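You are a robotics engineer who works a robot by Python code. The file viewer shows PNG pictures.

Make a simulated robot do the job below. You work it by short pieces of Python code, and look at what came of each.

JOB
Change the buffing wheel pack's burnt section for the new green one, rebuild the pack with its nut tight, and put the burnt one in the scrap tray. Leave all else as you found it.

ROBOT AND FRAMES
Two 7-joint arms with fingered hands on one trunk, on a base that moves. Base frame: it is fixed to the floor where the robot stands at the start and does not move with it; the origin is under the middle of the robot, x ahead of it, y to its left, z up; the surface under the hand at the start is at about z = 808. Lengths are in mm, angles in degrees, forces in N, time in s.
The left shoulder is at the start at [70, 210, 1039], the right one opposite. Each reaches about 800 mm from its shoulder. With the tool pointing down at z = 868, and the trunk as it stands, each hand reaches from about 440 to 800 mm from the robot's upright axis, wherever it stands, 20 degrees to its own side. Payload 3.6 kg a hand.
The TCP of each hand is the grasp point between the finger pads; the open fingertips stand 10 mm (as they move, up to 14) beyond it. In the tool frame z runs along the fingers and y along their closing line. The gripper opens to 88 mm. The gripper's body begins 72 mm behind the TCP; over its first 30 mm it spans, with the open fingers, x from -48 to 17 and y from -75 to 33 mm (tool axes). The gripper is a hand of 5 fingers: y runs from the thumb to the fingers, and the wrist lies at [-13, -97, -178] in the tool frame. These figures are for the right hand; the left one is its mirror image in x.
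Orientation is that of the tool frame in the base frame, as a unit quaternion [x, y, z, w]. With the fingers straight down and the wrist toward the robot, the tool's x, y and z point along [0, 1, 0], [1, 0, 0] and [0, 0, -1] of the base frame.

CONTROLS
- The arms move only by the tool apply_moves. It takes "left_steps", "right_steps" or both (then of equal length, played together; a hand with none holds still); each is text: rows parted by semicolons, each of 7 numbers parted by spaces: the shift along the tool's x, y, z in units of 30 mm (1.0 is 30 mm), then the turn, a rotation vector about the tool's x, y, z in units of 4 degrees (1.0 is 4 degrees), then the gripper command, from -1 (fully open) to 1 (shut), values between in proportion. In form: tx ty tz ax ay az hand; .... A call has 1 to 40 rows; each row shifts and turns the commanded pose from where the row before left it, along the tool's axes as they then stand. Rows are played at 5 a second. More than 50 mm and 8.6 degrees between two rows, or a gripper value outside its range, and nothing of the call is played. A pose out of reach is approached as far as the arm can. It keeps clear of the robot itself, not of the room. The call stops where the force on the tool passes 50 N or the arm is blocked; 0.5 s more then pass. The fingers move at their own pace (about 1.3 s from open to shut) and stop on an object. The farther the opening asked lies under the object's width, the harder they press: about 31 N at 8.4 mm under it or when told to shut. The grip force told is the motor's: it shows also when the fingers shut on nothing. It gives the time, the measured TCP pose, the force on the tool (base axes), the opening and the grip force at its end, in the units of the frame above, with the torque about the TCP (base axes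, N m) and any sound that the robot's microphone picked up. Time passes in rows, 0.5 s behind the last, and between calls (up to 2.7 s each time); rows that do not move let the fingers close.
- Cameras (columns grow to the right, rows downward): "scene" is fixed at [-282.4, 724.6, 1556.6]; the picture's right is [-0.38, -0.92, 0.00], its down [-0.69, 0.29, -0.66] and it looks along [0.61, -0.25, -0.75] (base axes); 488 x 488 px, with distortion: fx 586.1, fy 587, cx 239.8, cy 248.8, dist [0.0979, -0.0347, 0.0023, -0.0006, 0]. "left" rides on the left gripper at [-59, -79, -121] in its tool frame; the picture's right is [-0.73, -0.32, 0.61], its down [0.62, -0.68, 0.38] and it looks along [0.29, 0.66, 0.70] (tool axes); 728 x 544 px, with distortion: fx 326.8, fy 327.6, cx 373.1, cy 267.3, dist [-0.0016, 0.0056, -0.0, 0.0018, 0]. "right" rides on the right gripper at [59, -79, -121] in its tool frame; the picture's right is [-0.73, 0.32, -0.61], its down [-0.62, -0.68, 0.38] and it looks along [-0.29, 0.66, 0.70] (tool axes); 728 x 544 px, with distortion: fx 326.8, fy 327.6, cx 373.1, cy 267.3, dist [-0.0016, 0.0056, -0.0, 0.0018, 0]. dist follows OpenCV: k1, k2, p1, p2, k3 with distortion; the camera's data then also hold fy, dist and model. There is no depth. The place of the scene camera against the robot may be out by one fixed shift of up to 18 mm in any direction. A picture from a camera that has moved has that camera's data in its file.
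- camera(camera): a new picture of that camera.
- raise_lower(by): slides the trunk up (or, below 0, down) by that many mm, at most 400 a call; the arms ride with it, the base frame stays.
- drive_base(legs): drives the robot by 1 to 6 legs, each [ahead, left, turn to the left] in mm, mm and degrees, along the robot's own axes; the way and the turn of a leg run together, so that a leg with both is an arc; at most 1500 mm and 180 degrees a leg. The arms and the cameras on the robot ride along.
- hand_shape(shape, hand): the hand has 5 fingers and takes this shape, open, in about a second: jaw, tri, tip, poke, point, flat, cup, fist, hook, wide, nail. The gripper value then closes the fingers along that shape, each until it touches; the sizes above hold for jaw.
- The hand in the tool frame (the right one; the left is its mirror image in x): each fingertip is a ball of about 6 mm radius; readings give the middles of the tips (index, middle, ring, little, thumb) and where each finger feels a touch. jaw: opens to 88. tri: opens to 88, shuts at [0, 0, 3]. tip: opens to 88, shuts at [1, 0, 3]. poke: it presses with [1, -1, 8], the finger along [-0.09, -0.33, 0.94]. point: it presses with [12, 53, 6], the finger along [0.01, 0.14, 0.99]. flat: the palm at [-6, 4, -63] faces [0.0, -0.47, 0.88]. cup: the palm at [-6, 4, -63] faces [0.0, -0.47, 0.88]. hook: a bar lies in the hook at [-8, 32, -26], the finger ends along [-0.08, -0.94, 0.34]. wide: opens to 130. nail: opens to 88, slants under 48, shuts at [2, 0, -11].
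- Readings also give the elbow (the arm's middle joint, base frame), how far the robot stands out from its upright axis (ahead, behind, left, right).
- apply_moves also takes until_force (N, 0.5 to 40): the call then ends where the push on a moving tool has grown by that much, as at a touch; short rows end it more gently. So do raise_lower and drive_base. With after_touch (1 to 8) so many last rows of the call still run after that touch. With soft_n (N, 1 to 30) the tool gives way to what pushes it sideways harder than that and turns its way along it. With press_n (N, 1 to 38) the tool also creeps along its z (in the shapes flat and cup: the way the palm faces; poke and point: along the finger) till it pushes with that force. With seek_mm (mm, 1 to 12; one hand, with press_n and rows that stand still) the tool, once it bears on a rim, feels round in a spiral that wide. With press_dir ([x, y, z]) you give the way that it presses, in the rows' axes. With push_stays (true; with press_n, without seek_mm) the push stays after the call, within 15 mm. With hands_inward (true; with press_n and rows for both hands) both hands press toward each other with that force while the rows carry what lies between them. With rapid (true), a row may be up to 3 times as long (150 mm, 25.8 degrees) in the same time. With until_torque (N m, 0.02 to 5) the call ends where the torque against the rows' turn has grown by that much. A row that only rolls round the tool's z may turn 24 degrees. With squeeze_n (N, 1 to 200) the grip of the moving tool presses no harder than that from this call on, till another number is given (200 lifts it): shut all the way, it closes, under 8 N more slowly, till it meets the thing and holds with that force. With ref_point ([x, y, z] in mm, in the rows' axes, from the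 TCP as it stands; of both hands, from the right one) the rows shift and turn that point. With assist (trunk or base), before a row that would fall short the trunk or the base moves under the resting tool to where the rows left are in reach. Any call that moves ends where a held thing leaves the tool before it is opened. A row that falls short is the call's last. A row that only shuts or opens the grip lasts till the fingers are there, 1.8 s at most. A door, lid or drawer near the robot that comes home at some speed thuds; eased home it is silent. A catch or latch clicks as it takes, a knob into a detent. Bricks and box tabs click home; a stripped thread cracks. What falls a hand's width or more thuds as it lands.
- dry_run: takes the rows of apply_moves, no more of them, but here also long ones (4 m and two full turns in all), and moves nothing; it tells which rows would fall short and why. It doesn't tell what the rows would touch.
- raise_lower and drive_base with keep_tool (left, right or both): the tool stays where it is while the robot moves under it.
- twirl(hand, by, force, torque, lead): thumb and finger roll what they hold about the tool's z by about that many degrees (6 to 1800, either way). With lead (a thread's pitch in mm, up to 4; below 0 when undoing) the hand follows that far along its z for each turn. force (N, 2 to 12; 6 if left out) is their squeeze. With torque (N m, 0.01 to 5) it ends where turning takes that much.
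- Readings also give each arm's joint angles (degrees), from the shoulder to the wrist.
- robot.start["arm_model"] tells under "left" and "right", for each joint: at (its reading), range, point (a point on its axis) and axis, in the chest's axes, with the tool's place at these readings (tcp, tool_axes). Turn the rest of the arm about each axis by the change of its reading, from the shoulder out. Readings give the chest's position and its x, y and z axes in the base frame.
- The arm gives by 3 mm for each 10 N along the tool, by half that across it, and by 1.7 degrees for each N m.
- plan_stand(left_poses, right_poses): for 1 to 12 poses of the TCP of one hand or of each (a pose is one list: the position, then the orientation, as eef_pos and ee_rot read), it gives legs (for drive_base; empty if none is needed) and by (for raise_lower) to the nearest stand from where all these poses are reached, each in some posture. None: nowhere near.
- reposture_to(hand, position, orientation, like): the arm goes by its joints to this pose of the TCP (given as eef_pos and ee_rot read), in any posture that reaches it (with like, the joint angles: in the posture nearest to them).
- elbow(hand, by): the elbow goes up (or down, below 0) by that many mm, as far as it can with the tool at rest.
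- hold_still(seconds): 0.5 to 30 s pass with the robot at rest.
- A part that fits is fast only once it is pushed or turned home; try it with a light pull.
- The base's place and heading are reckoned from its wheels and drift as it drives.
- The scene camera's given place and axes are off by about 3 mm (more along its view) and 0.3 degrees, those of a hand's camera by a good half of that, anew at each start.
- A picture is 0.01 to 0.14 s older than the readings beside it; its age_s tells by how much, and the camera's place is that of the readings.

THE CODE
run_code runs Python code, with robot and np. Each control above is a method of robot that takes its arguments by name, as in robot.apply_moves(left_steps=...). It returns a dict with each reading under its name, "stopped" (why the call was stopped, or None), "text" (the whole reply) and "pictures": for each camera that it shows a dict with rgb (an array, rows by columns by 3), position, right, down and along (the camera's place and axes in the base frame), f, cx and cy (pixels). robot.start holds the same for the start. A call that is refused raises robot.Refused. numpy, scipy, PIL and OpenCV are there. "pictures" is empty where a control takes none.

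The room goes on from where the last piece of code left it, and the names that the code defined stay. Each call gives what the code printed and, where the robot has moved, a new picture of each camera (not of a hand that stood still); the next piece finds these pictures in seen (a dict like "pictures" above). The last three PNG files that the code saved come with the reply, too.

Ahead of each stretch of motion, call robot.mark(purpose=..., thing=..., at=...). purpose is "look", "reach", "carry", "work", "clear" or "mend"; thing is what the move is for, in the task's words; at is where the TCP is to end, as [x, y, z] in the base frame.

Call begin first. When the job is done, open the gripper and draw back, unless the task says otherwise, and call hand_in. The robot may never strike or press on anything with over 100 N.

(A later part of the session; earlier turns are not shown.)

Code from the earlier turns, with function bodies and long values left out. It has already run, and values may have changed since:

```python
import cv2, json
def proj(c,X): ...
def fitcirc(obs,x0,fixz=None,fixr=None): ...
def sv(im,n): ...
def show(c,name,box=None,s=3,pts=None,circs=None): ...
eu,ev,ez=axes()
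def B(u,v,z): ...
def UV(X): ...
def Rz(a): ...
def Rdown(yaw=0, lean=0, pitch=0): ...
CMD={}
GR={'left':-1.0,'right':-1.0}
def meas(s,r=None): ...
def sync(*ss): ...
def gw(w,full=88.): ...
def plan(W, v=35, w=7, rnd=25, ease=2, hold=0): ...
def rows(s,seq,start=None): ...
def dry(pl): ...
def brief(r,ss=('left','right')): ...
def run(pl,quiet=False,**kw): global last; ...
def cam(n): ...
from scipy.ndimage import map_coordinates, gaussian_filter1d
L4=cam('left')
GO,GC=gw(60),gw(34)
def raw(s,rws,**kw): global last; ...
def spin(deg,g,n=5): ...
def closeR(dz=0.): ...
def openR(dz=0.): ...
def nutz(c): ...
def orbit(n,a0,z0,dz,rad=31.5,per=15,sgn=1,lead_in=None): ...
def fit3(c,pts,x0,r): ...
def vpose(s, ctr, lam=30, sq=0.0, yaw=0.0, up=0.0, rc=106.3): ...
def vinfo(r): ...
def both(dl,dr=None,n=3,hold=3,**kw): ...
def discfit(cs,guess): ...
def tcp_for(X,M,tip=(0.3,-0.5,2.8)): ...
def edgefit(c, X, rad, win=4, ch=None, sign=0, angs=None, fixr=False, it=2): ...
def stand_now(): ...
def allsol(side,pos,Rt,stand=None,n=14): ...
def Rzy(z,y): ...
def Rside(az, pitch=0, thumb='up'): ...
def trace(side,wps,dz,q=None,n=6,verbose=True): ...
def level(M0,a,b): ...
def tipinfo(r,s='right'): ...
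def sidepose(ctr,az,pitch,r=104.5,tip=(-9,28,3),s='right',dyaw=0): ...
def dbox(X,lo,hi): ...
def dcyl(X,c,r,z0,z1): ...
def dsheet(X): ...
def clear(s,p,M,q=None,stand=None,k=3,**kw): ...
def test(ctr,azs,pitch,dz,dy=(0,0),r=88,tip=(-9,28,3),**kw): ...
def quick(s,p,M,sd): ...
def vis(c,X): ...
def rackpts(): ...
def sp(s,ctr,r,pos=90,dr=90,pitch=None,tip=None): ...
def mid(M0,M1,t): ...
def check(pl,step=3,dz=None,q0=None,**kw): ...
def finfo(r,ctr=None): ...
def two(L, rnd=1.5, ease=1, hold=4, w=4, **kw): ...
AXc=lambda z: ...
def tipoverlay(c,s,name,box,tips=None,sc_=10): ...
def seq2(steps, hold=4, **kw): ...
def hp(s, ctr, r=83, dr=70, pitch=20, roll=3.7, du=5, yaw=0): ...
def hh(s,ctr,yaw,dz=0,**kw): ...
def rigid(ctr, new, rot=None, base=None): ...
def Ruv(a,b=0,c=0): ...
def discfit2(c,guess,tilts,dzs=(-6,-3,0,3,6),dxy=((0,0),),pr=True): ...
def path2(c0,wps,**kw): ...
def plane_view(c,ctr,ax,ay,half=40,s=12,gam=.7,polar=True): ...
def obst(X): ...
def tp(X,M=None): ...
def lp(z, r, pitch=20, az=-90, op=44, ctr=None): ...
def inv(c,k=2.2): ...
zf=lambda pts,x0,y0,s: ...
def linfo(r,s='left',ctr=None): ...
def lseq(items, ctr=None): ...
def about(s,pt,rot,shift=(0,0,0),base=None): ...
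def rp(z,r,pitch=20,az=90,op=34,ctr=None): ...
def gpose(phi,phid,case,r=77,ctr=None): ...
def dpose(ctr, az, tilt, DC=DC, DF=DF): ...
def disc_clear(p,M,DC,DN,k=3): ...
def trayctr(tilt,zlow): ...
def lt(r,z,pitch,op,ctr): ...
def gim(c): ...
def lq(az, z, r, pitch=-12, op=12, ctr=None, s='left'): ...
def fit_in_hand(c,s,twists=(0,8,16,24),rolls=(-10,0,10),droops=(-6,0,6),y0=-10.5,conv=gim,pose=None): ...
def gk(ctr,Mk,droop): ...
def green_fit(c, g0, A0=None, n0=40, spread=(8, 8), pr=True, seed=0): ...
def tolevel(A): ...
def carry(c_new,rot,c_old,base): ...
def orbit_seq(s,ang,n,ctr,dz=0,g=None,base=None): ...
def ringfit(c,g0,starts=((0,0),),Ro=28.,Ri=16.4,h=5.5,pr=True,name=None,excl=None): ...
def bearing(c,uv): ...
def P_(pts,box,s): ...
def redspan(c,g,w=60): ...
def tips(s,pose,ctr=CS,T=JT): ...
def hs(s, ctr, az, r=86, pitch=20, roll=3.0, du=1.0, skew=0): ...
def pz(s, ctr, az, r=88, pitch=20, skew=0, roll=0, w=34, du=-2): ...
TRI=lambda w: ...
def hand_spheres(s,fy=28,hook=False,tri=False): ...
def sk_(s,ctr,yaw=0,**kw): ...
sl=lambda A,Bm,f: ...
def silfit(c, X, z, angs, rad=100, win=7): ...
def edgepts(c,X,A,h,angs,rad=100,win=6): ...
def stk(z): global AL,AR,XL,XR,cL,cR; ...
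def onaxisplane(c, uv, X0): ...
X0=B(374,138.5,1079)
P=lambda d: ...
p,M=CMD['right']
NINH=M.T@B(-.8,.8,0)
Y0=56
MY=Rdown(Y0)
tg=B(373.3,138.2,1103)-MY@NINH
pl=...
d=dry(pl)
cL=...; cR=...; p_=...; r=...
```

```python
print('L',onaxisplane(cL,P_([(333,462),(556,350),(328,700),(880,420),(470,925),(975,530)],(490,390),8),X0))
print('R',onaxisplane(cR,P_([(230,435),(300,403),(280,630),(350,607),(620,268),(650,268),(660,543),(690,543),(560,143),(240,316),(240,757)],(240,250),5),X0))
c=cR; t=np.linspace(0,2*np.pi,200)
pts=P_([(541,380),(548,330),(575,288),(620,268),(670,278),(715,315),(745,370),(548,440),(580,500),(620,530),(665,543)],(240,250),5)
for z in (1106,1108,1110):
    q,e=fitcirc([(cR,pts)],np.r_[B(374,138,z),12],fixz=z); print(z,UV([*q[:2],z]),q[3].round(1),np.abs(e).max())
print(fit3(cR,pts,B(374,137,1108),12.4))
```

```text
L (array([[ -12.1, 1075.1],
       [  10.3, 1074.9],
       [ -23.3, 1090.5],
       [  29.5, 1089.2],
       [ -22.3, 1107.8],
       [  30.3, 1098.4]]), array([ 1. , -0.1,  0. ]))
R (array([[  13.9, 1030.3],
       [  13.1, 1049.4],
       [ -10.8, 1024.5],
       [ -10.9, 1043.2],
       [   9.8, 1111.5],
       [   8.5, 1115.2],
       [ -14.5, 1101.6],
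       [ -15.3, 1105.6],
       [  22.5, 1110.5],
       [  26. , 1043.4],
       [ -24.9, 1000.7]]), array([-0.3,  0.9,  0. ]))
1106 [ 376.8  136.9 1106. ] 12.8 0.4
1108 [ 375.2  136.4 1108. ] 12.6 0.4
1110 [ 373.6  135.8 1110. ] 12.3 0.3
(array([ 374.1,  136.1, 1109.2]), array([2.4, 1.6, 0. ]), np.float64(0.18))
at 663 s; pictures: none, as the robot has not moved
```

```python
sync('right'); p,M=CMD['right']; d=B(-3.6,2.7,0)
pl={'right':[(p+d*f+B(0,0,-z),M,GR['right']) for f,z in ((.4,1),(.85,3),(1,6),(1,9),(1,12),(1,15),(1,18),(1,22),(1,26),(1,30),(1,34),(1,37),(1,40),(1,42),(1,44),(1,46),(1,48))]}
r=run(pl,until_force=5); tipinfo(r)
cL=cam('left'); show(cL,'l.png',box=(460,340,600,470),s=8)
```

```text
right uvz [ 371.4  140.8 1062.3] err [ 0.5 -0.4  7.7] [ 0.  -0.2  0. ] F [-1.8 -1.1  0.1] T [0.0, -0.02, 0.02] w 42.7 gf 18.2 q [116.6, 33.1, -98.1, 112.3, -82.6, 54.0, -153.5] elb [ 235.3 -228.  1241.8]
t 666.9 chest [ -79.9  128.  1121.9] stopped stopped in row 16 (right hand): the force on the tool changed by as much as was asked; the commanded pose now lies on the row's line, as far along as the tool got ['right_touch: [[6.0, 23.8, 3.0], [-6.8, 26.0, 3.5], -, -, [-0.4, -28.0, 2.8]]', "right joints allow a turn about the tool's z of: [120.0, -10.0]", 'stops so far: 1', "stopped in row 16 (right hand): the force on the tool changed by as much as was asked; the commanded pose now lies on the row's line, as far along as the tool got"]
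tips [[6.3, 26.5, 3.4], [-5.6, 29.1, 3.6], [-21.1, -4.4, -54.6], [-0.3, -31.1, 3.5]] touch [[6.0, 23.8, 3.0], [-6.8, 26.0, 3.5], None, None, [-0.4, -28.0, 2.8]]
 uvz [[380.9, 166.3, 1058.8], [392.3, 161.8, 1058.6], [386.6, 125.5, 1116.9], [354.4, 114.7, 1058.9]]
at 667 s; pictures: scene, right, l.png
```

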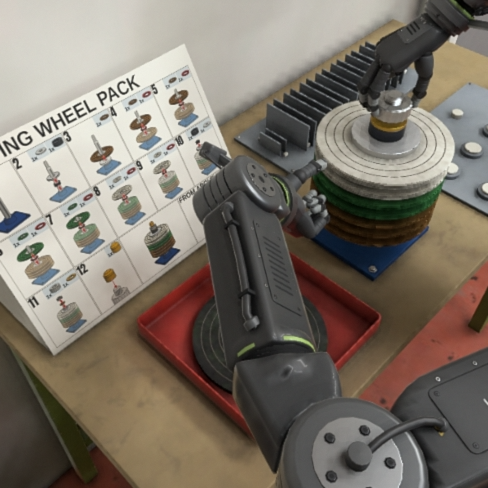

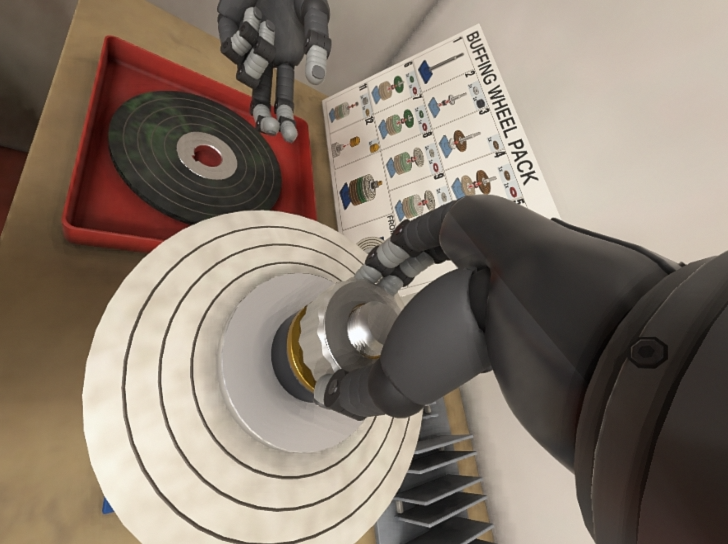

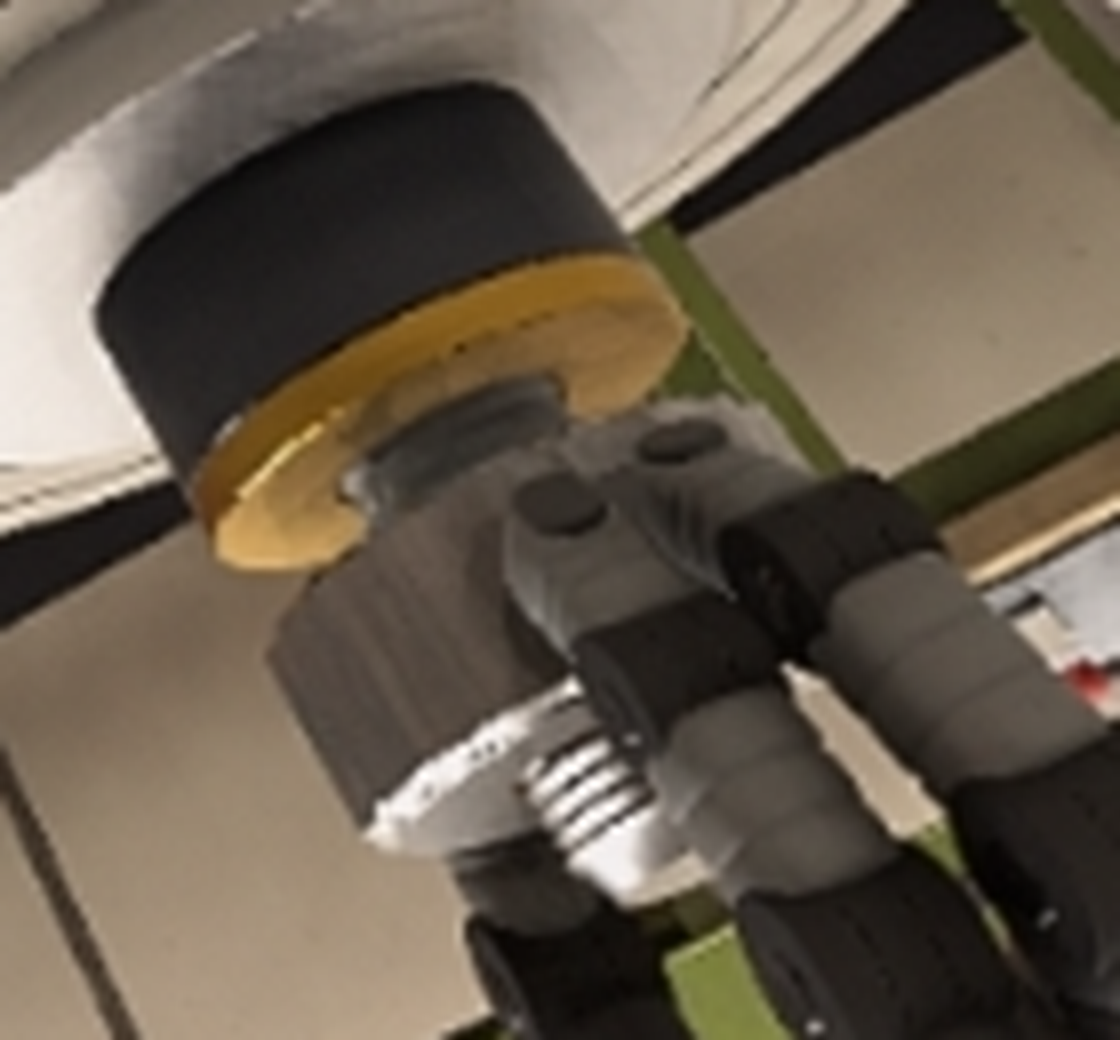

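```python
p,M=CMD['right']; robot.mark(purpose='work',thing='nut',at=B(372.8,138,1053).round().tolist())
n=14; endp=B(372.8,137.6,p[2]-2.0)
pl={'right':[(p+B(-.4,-.3,-1.2),M,GR['right'])]+[(p+B(-.4,-.3,-1.2)+(endp-p-B(-.4,-.3,-1.2))*(i+1)/n,Rdown(Y0-116*(i+1)/n),GR['right']) for i in range(n)]}
d=dry(pl)
r=run(pl,until_torque=.6); tipinfo(r)
def nutgap(c,name='l.png'):
    show(c,name,box=(460,340,600,470),s=8)
cL=cam('left'); nutgap(cL)
```

```text
{'right': 15} every row is in reach
right fingertips at the last pose, as now bent (base frame): [[315.0, 261.0, 1056.0], [309.0, 250.0, 1056.0], [273.0, 257.0, 1115.0], [266.0, 250.0, 1119.0], [264.0, 290.0, 1057.0]]
right uvz [ 373.8  139.  1061.9] err [1.  1.4 1.6] [ 0.  -0.2  0.1] F [3.8 3.1 1.7] T [0.01, -0.01, 0.06] w 42.8 gf 17.6 q [147.5, -9.6, -130.2, 93.4, -54.1, 81.4, -49.4] elb [ 165.3  -13.7 1363.8]
t 670.5 chest [ -78.4  129.1 1122.5] stopped None ['right_touch: [[7.2, 25.1, 3.3], [-6.4, 25.9, 3.2], -, -, [2.4, -27.4, 2.6]]', "right joints allow a turn about the tool's z of: [0.0, -120.0]", 'stops so far: 1']
tips [[6.9, 28.3, 3.6], [-5.6, 29.1, 3.6], [-21.1, -4.4, -54.6], [2.0, -31.1, 3.4]] touch [[7.2, 25.1, 3.3], [-6.4, 25.9, 3.2], None, None, [2.4, -27.4, 2.6]]
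 uvz [[394.0, 118.0, 1058.4], [383.6, 111.0, 1058.3], [353.1, 132.2, 1116.4], [360.0, 166.9, 1058.5]]
at 670 s; pictures: scene, right, l.png
```

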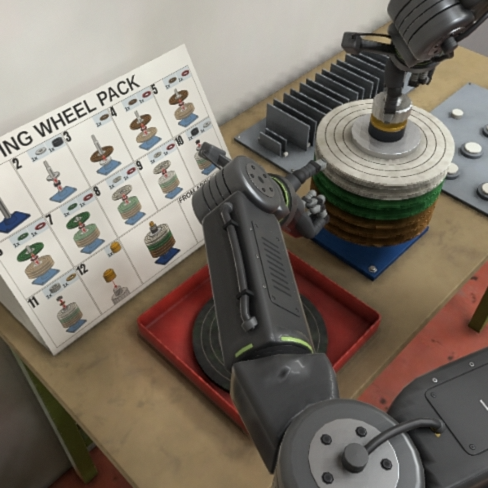

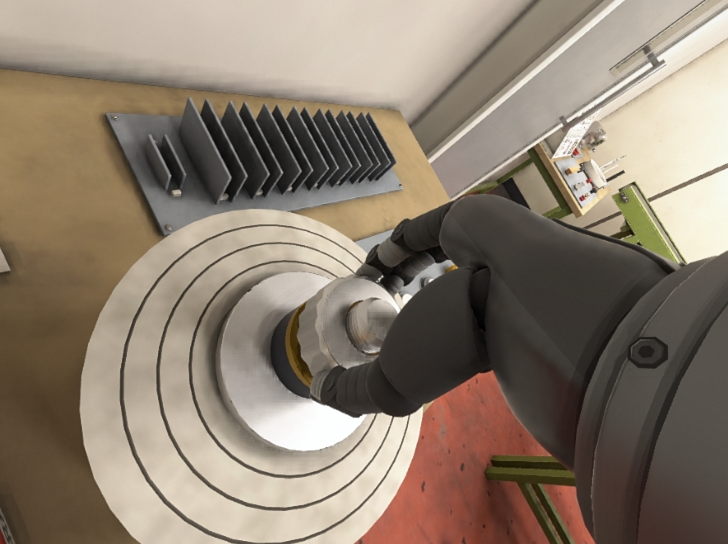

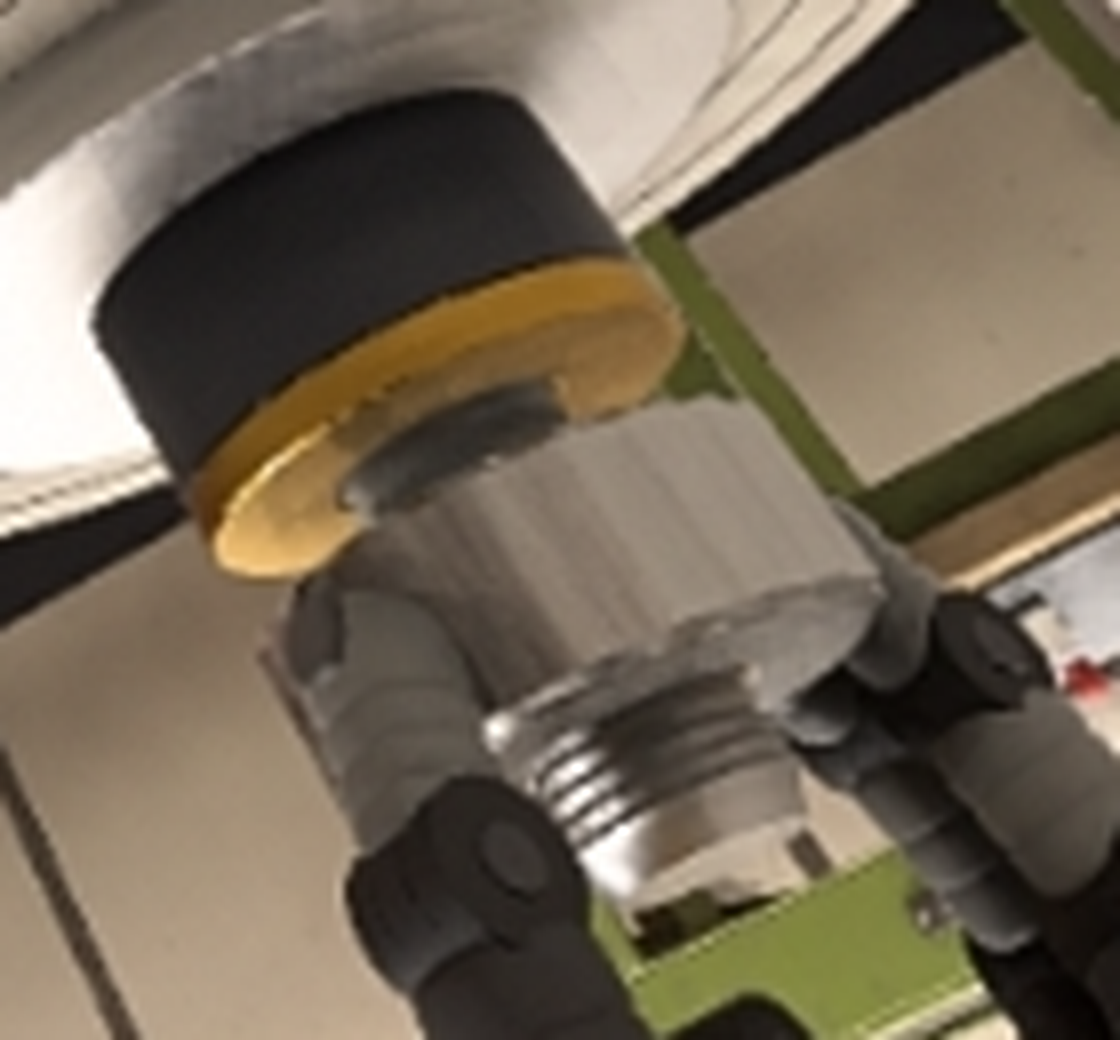

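```python
ST=110; DZS=ST/360*2
def strip(c,zr=(1030,1082),half=30,s=12):
    X0_=B(373,139,0); n=(X0_-c['position'])*[1,1,0]; n/=np.linalg.norm(n); sd=np.cross(ez,n)
    a=np.arange(-half,half,1/s); z=np.arange(zr[1],zr[0],-1/s); dep=-np.sqrt(np.clip(25**2-a**2,0,None))
    X=X0_+a[None,:,None]*sd+dep[None,:,None]*n+z[:,None,None]*ez
    uv=proj(c,X.reshape(-1,3)).reshape(len(z),len(a),2).astype(np.float32); im=cv2.remap(np.ascontiguousarray(c['rgb']),uv[...,0],uv[...,1],cv2.INTER_CUBIC)
    for zz in range(zr[0],zr[1],2): cv2.line(im,(0,int((zr[1]-zz)*s)),(22 if zz%10==0 else 9,int((zr[1]-zz)*s)),(255,0,255),1)
    for zz in range(zr[0],zr[1],2): cv2.circle(im,(int((half+8)*s),int((zr[1]-zz)*s)),2 if zz%10==0 else 1,(255,0,255),-1)
    return im
STR=[strip(cL)]
back=lambda a:openR(DZS)+spin(-a,GO)
rws=back(116)+closeR()+spin(ST,GC)+back(ST)+closeR()+spin(ST,GC)
r=raw('right',rws,until_torque=.5); brief(r,['right']); tipinfo(r)
cL=cam('left'); STR.append(strip(cL)); sv(np.hstack(STR[-2:]),'st.png')
```

```text
right uvz [ 372.9  136.5 1057. ] err [ 0.1 -1.1 -2.1] [ 0.2 -0.1  0.1] F [-1.8 -0.6 -0.1] T [0.01, 0.04, 0.05] w 43.6 gf 18.3 q [145.5, -6.2, -127.1, 96.5, -60.2, 80.6, -50.3] elb [ 173.1  -27.2 1361.1]
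t 681.5 chest [ -79.8  128.8 1120.7] stopped None ['right_touch: [[7.4, 25.5, 3.1], [-7.2, 24.5, 2.9], -, -, [-0.4, -28.2, 3.1]]', "right joints allow a turn about the tool's z of: [10.0, -120.0]", 'stops so far: 1']
tips [[6.9, 29.0, 3.5], [-6.6, 28.3, 3.7], [-21.1, -4.4, -54.6], [-0.6, -30.7, 2.4]] touch [[7.4, 25.5, 3.1], [-7.2, 24.5, 2.9], None, None, [-0.4, -28.2, 3.1]]
 uvz [[395.5, 117.1, 1053.5], [384.2, 109.7, 1053.2], [353.1, 127.4, 1111.5], [354.3, 160.9, 1054.7]]
at 682 s; pictures: scene, right, st.png
```

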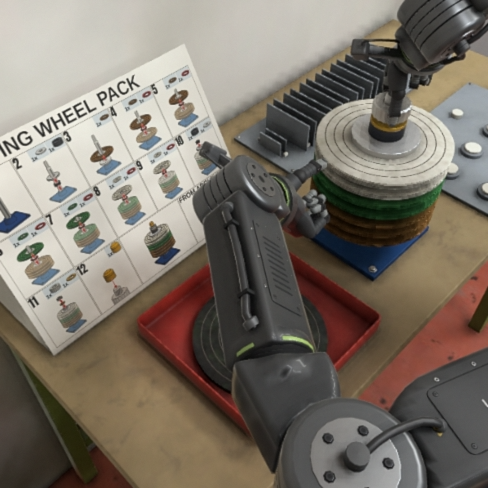

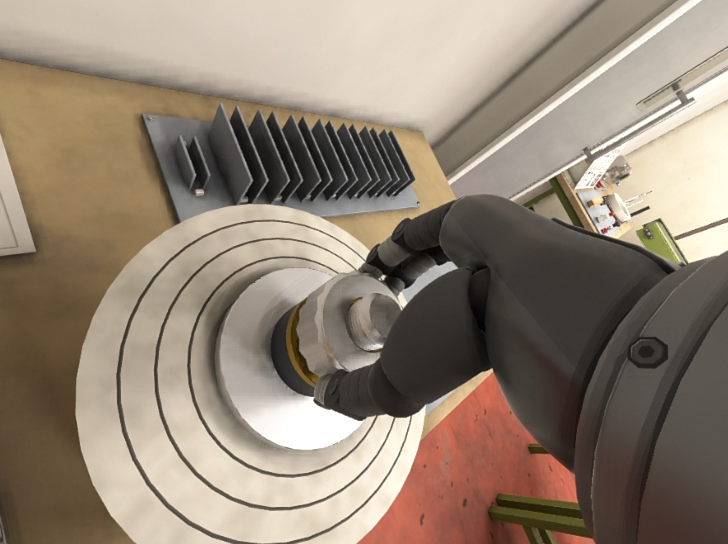

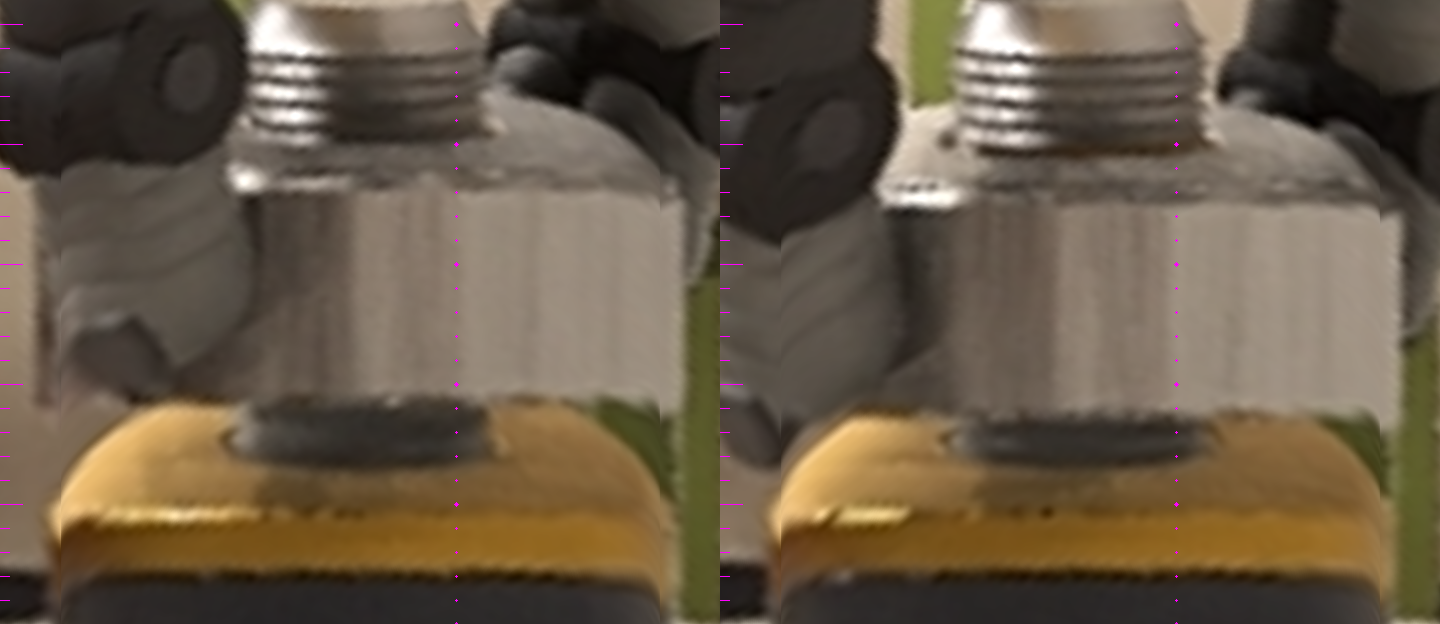

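```python
def nutz(c):
    im=strip(c).astype(float); col=im[:,480:560]; y=(col[...,0]-col[...,2]).mean(1); g=np.gradient(gaussian_filter1d(col[...,2].mean(1),2)); lo=int((1082-1051)*12); j=lo+g[lo:int((1082-1038.5)*12)].argmin(); return round(1082-j/12,1)
print(nutz(cL))
bk=lambda dz:openR(dz)+spin(-ST,GO)
for k,dzs_ in enumerate([(0,0),(.3,.5),(.6,.6),(.6,.6)]):
    r=raw('right',bk(dzs_[0])+closeR()+spin(ST,GC)+bk(dzs_[1])+closeR()+spin(ST,GC),until_torque=.5)
    cL=cam('left'); STR.append(strip(cL))
    print(k,UV(meas('right')[0]),'F',UV(r['right_wrist_force']),'T',np.round(UV(r['right_torque']),2).tolist(),'w',r['right_grip_width'],'nut',nutz(cL),r['stopped'],[l for l in r['text'].split('\n') if 'heard' in l],r['time_s'])
    if r['stopped']: sync('right'); break
sv(np.hstack(STR[-2:]),'st.png')
```

```text
1047.8
0 [ 372.1  137.4 1058.2] F [-1.2  2.   0.7] T [-0.0, -0.01, 0.09] w 43.2 nut 1046.6 None [] 691.6
1 [ 371.5  136.7 1057.7] F [1.8 2.4 0.5] T [-0.01, 0.03, 0.02] w 43.4 nut 1045.1 None [] 701.9
2 [ 374.2  137.  1056.2] F [0.9 0.4 1.4] T [-0.0, 0.02, 0.05] w 43.5 nut 1043.8 None [] 712.1
3 [ 372.9  136.2 1055. ] F [ 2.4  0.3 -0.2] T [0.0, -0.02, 0.04] w 42.7 nut 1042.9 None [] 722.4
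at 722 s; pictures: scene, right, st.png
```

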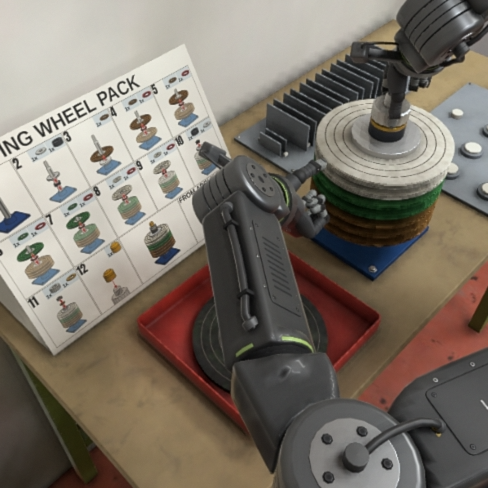

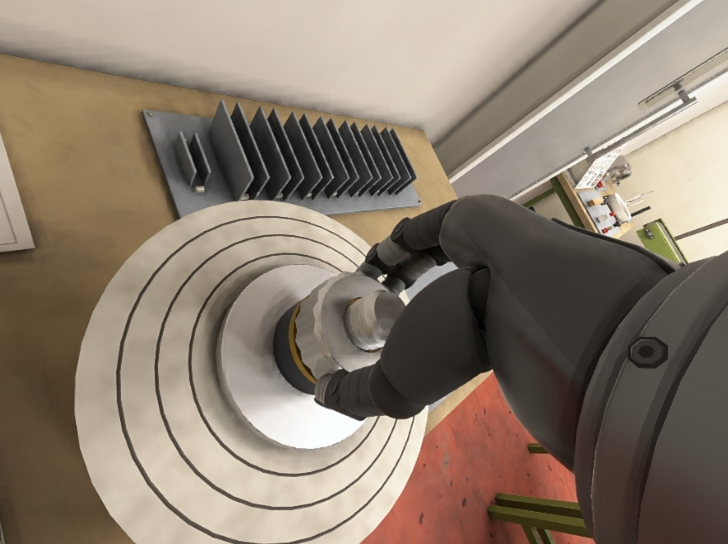

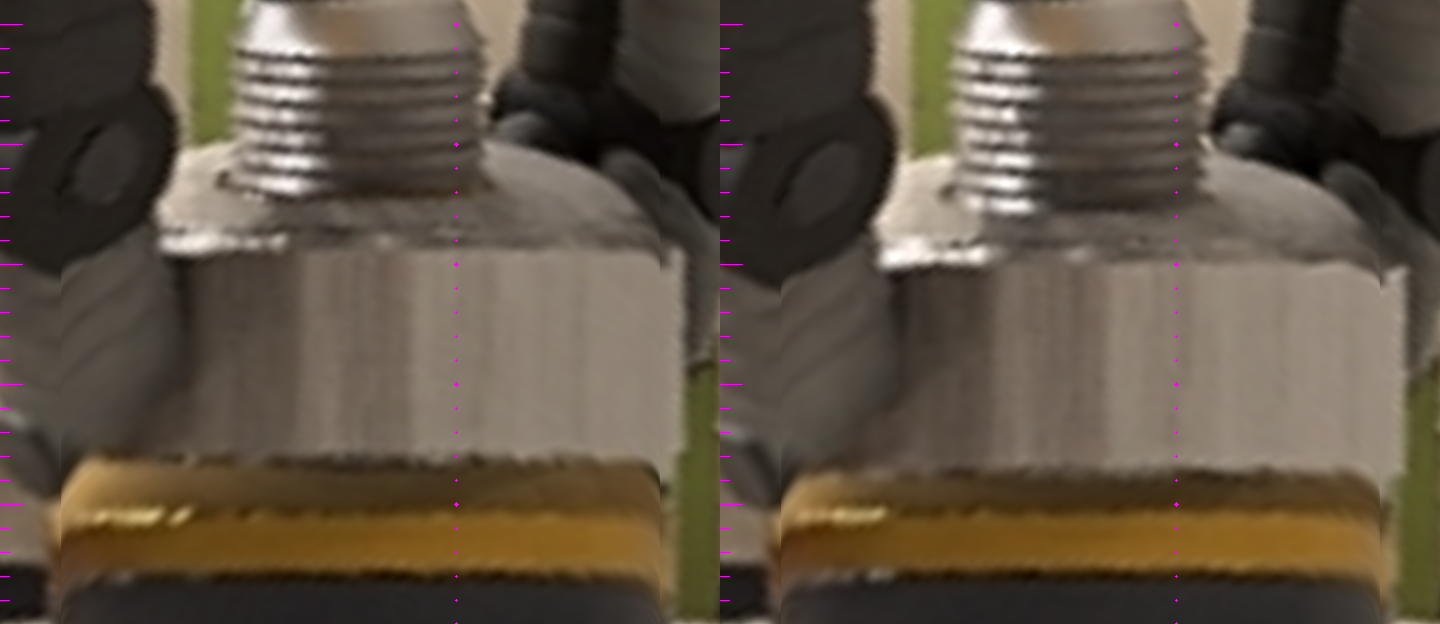

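```python
ims=[]
for n in ('L2','L3','L4','L5','L6','L7'):
    c=globals()[n]; print(n,UV(c['position']).round(),proj(c,B(373,138,1050)).round())
    try: ims.append(strip(c,zr=(1010,1095),s=6))
    except Exception as e: print(e)
sv(np.hstack(ims[:5]+[strip(cL,zr=(1010,1095),s=6)]),'st.png')
```

```text
L2 [ 251.  375. 1376.] [[763. 121.]]
L3 [ 249.  385. 1166.] [[365.  71.]]
L4 [ 250.  385. 1166.] [[365.  70.]]
L5 [ 248.  385. 1166.] [[364.  70.]]
L6 [ 249.  384. 1166.] [[364.  70.]]
L7 [ 248.  385. 1166.] [[364.  70.]]
at 722 s; pictures: none, as the robot has not moved
```

```python
sv(np.hstack([strip(globals()[n],zr=(1020,1090),s=7) for n in ('L3','L4')]+[strip(cL,zr=(1020,1090),s=7)]),'st2.png')
show(L4,'l4.png',box=(310,20,420,130),s=8)
```

```text
at 722 s; pictures: st2.png, l4.png
```

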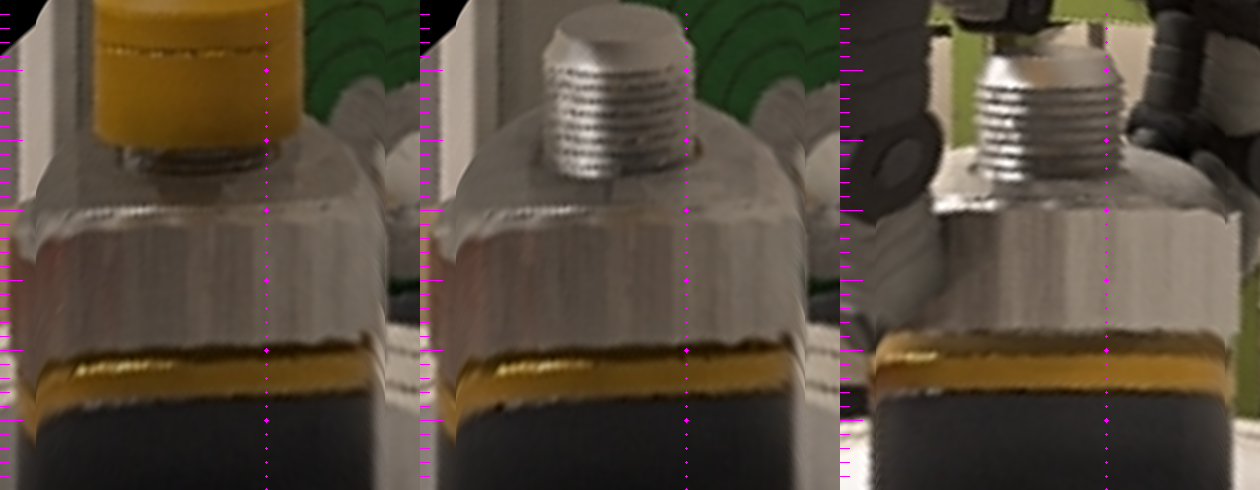

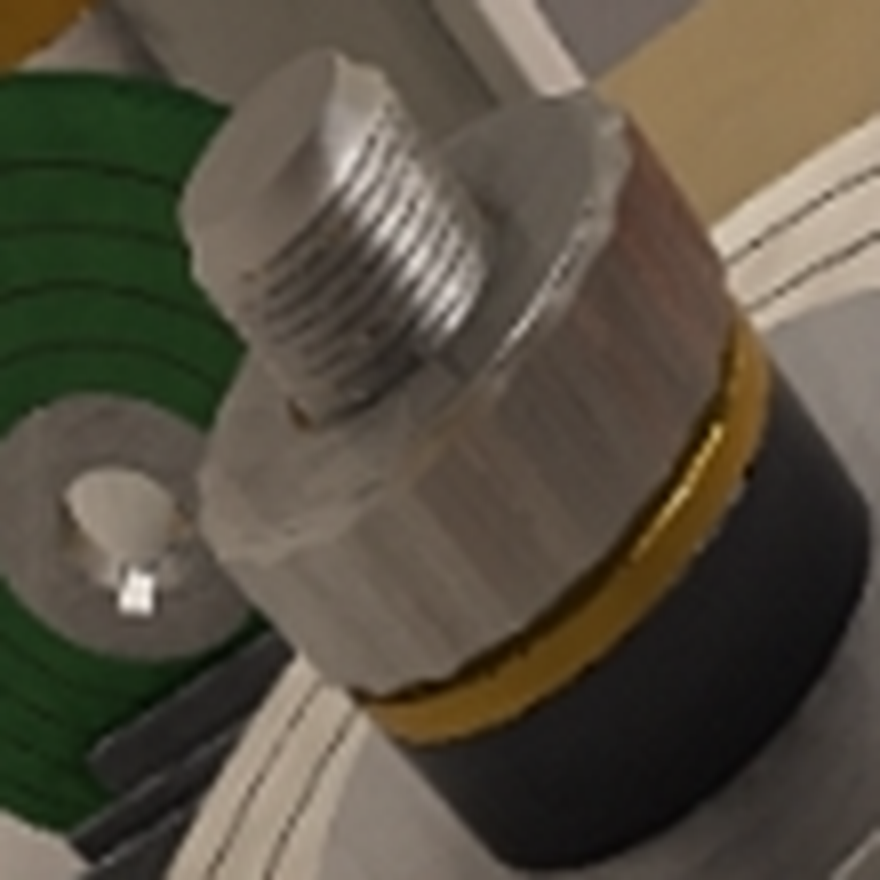

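```python
for k in range(4):
    r=raw('right',bk(.6)+closeR()+spin(ST,GC,n=5 if k==0 else 9),until_torque=.5)
    cL=cam('left'); STR.append(strip(cL)); p_,M_=meas('right'); yaw=np.degrees(np.arctan2(*UV(M_[:,1])[[1,0]]))
    print(k,UV(p_),'yaw',round(yaw,1),'F',UV(r['right_wrist_force']),'T',np.round(UV(r['right_torque']),2).tolist(),'w',r['right_grip_width'],'nut',nutz(cL),r['stopped'],[l for l in r['text'].split('\n') if 'heard' in l],r['time_s'])
    if r['stopped'] or abs(UV(r['right_torque'])[2])>.25: sync('right'); break
tipinfo(r); sv(np.hstack(STR[-2:]),'st.png')
```

```text
0 [ 372.7  136.6 1055. ] yaw -53.9 F [ 1.3  0.7 -0.3] T [-0.01, 0.02, 0.06] w 43.7 nut 1042.1 None [] 727.8
1 [ 373.7  138.  1053.2] yaw -53.8 F [ 2.5  0.2 -0.3] T [-0.06, -0.01, 0.19] w 42.4 nut 1041.5 None [] 734.0
2 [ 371.3  131.  1053.6] yaw -53.2 F [ -7.4 -13.9  -0.5] T [-0.01, -0.18, 0.43] w 32.4 nut 1041.9 None [] 741.0
tips [[9.4, 26.0, 3.6], [-6.8, 24.3, 3.2], [-21.5, -2.7, -54.4], [-20.2, -22.0, -1.4]] touch [[8.7, 23.4, 3.4], [-6.4, 21.4, 2.6], None, None, [-15.9, -19.2, -3.1]]
 uvz [[394.5, 115.9, 1050.2], [380.5, 107.5, 1050.5], [352.2, 120.4, 1107.9], [342.0, 136.5, 1054.8]]
at 741 s; pictures: scene, right, st.png
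```

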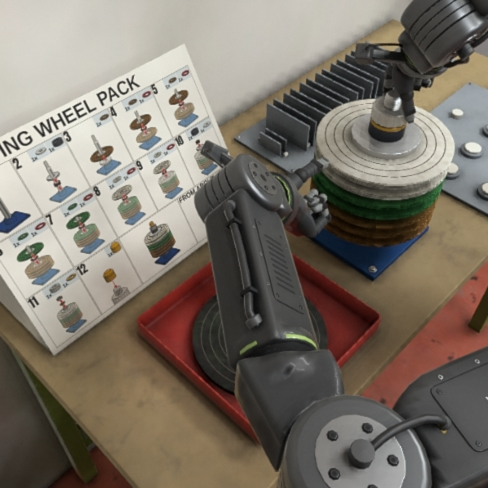

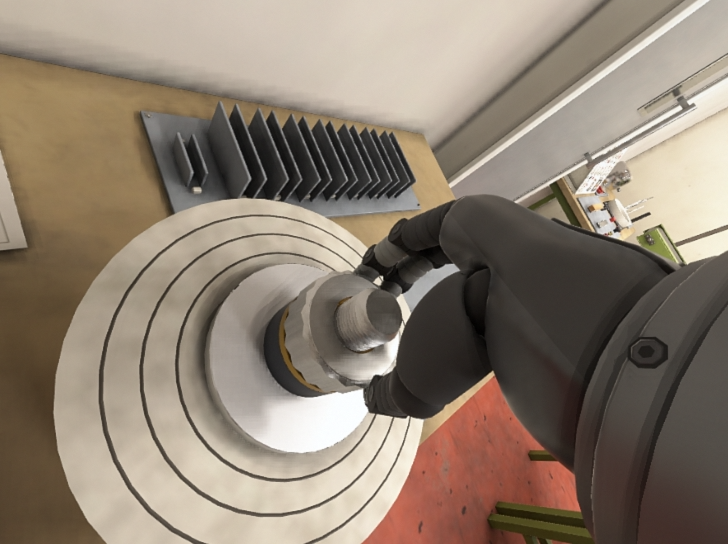

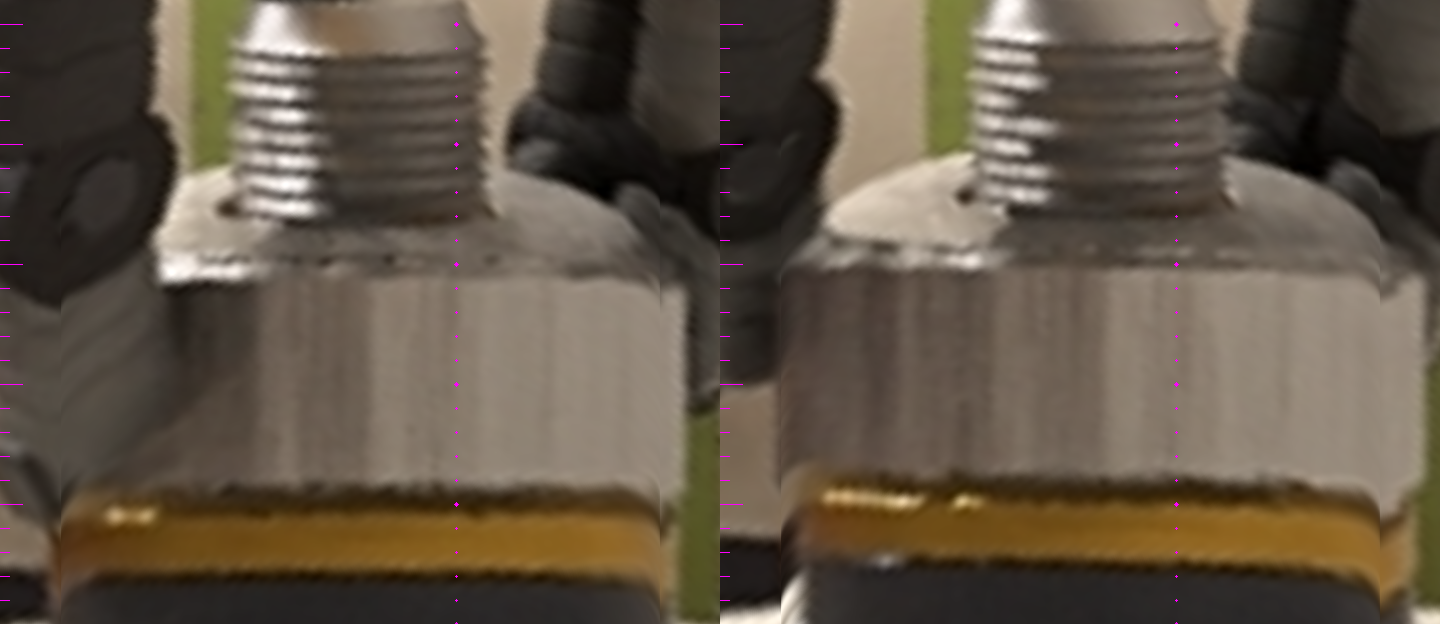

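```python
rws=[(0,0,0,0,0,-8,gw(50)),(0,0,0,0,0,-8,gw(62)),(0,0,0,0,0,-8,gw(62))]+spin(-66,gw(62),n=3)
r=raw('right',rws); sync('right'); brief(r,['right']); tipinfo(r)
cL=cam('left'); cR=cam('right'); STR.append(strip(cL)); sv(np.hstack([STR[-3],STR[-1]]),'st.png')
XR,AR=discfit2(cR,B(374,138,1003),[(0,0)],dzs=(-2,0,2))
def nutview(c,X): return plane_view(c,np.r_[X[:2],X[2]+55.],-ev,eu,half=32,s=12)
NV=[nutview(cR,XR)]; sv(NV[0],'k.png')
```

```text
right uvz [ 371.1  138.  1053.5] err [0. 0. 0.] [0. 0. 0.] F [-0.3  0.7  0.2] T [-0.01, -0.02, -0.01] w 62.0 gf 0.0 q [132.5, 27.2, -115.2, 117.1, -89.3, 46.9, -122.9] elb [ 209.  -202.  1307.9]
t 743.5 chest [ -78.4  127.6 1122.8] stopped None ["right joints allow a turn about the tool's z of: [100.0, -30.0]", 'stops so far: 1']
tips [[6.5, 37.0, 3.3], [-6.8, 36.7, 2.6], [-20.5, -5.9, -47.4], [-0.2, -38.0, 2.2]] touch None
 uvz [[397.2, 165.0, 1050.3], [404.8, 154.1, 1051.0], [378.4, 117.9, 1100.9], [340.5, 115.4, 1051.2]]
ctr [ 371.9  139.3 1003.8] tilt(u,v) [ 0.1 -0.1] 0.06 [192]
at 743 s; pictures: scene, right, st.png, k.png
```

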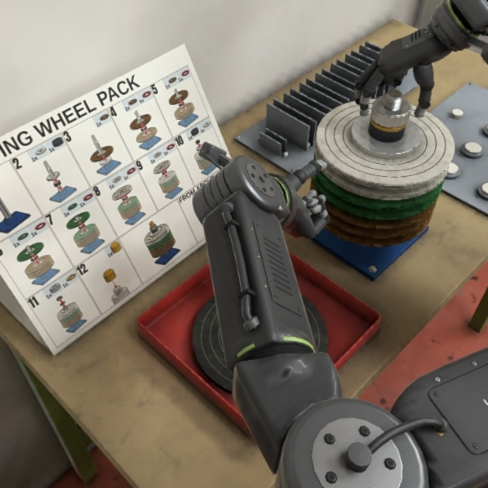

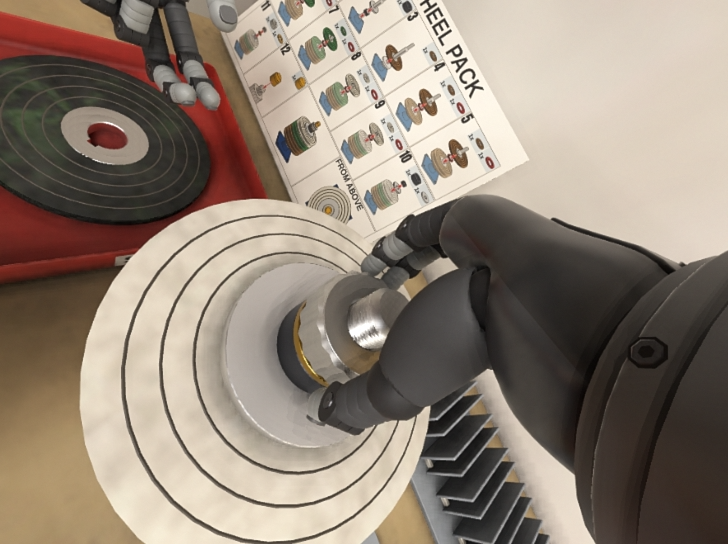

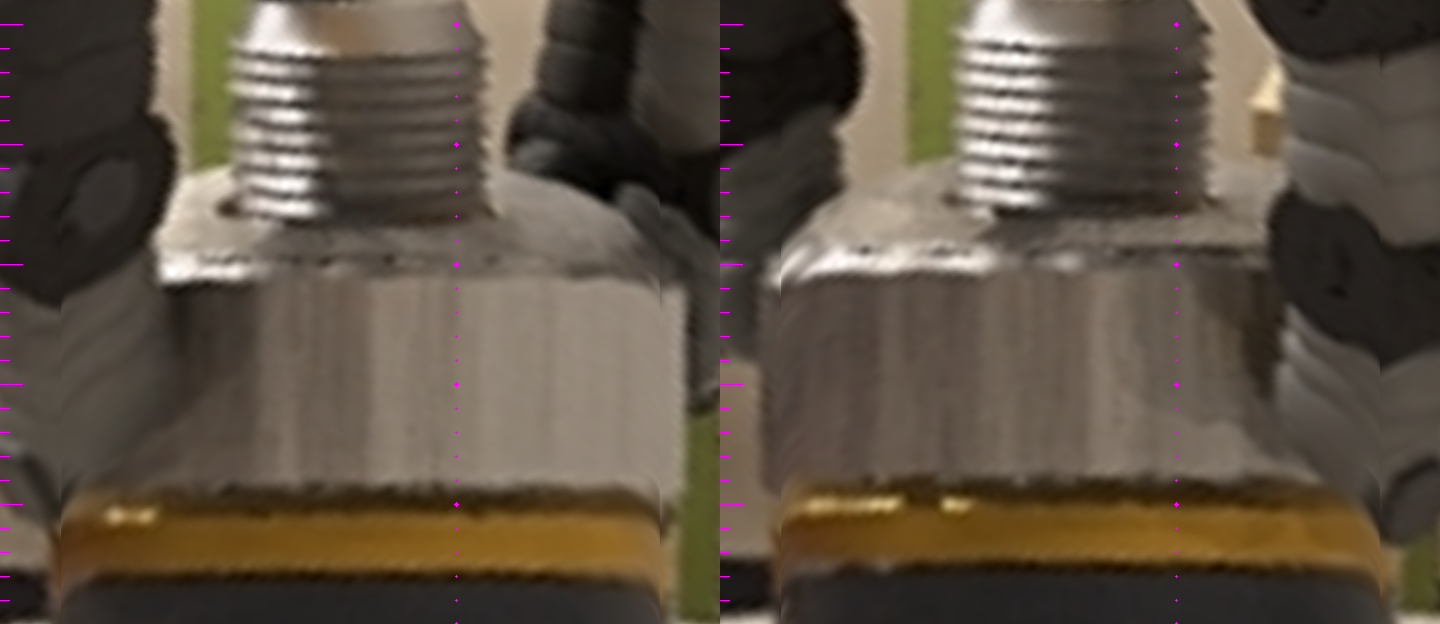

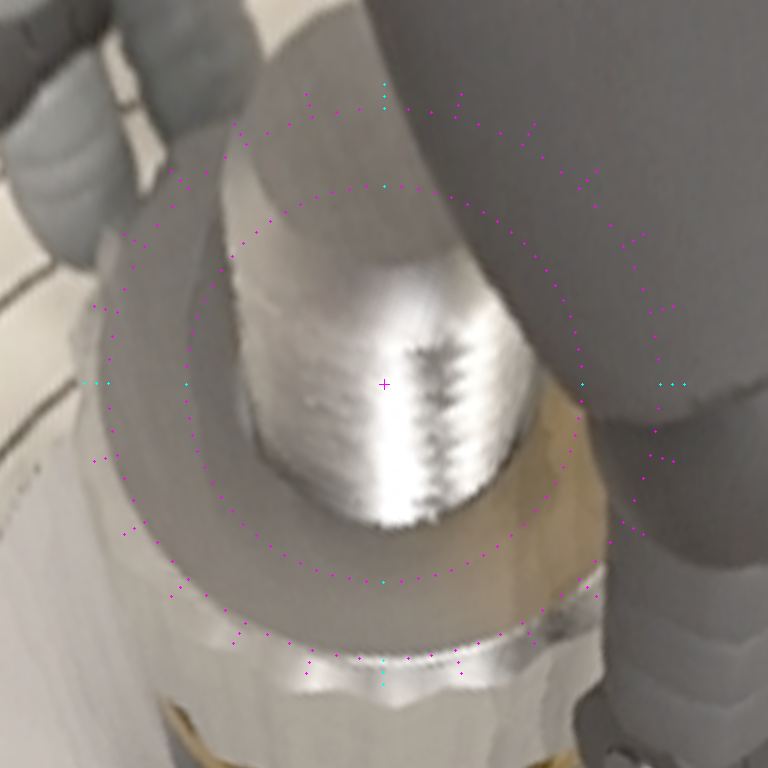

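```python
p,M=CMD['right']; p=p+B(.7,.9,-.6)
pl={'right':[(p,M,gw(54)),(p,M,1.),(p,M,1.)]+[(p,Rz(-4*i)@M,1.) for i in range(1,7)]+[(p,Rz(-24)@M,1.)]*3}
r=run(pl,squeeze_n=200,until_torque=1.0); tipinfo(r); print([l for l in r['text'].split('\n') if 'heard' in l or 'torque' in l])
cR=cam('right'); XR,AR=discfit2(cR,B(372,139,1003),[(0,0)],dzs=(-2,0,2)); NV.append(nutview(cR,XR)); sv(np.hstack(NV[-2:]),'k.png')
```

```text
right uvz [ 370.1  139.6 1051.4] err [-1.7  0.7 -1.5] [ 0.4 -0.1  5.7] F [0.3 1.4 0.6] T [0.09, -0.0, 0.82] w 33.0 gf 31.3 q [136.6, 21.1, -117.2, 118.1, -93.3, 54.0, -98.4] elb [ 199.2 -169.2 1331.5]
t 746.6 chest [ -79.   127.3 1122.7] stopped stopped in row 9 (right hand): the torque grew by the amount asked; the commanded pose is now the measured one ['right_touch: [[8.9, 25.1, 2.9], [-4.8, 27.2, 2.9], -, -, [-7.5, -25.2, 1.7]]', "right joints allow a turn about the tool's z of: [80.0, -50.0]", 'stops so far: 1', 'stopped in row 9 (right hand): the torque grew by the amount asked; the commanded pose is now the measured one']
tips [[10.5, 28.0, 1.9], [-5.0, 31.6, 3.3], [-20.4, -4.0, -54.4], [-8.9, -27.0, 1.4]] touch [[8.9, 25.1, 2.9], [-4.8, 27.2, 2.9], None, None, [-7.5, -25.2, 1.7]]
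 uvz [[393.5, 158.2, 1049.7], [401.7, 144.5, 1048.2], [372.3, 118.5, 1105.6], [347.1, 122.9, 1049.8]]
['left_torque: [0.02, -0.03, 0.05]', 'right_torque: [0.08, 0.03, 0.82]', 'stopped in row 9 (right hand): the torque grew by the amount asked; the commanded pose is now the measured one']
ctr [ 372.9  139.3 1004. ] tilt(u,v) [-0.1 -0.1] 0.07 [190]
at 747 s; pictures: scene, right, k.png
```

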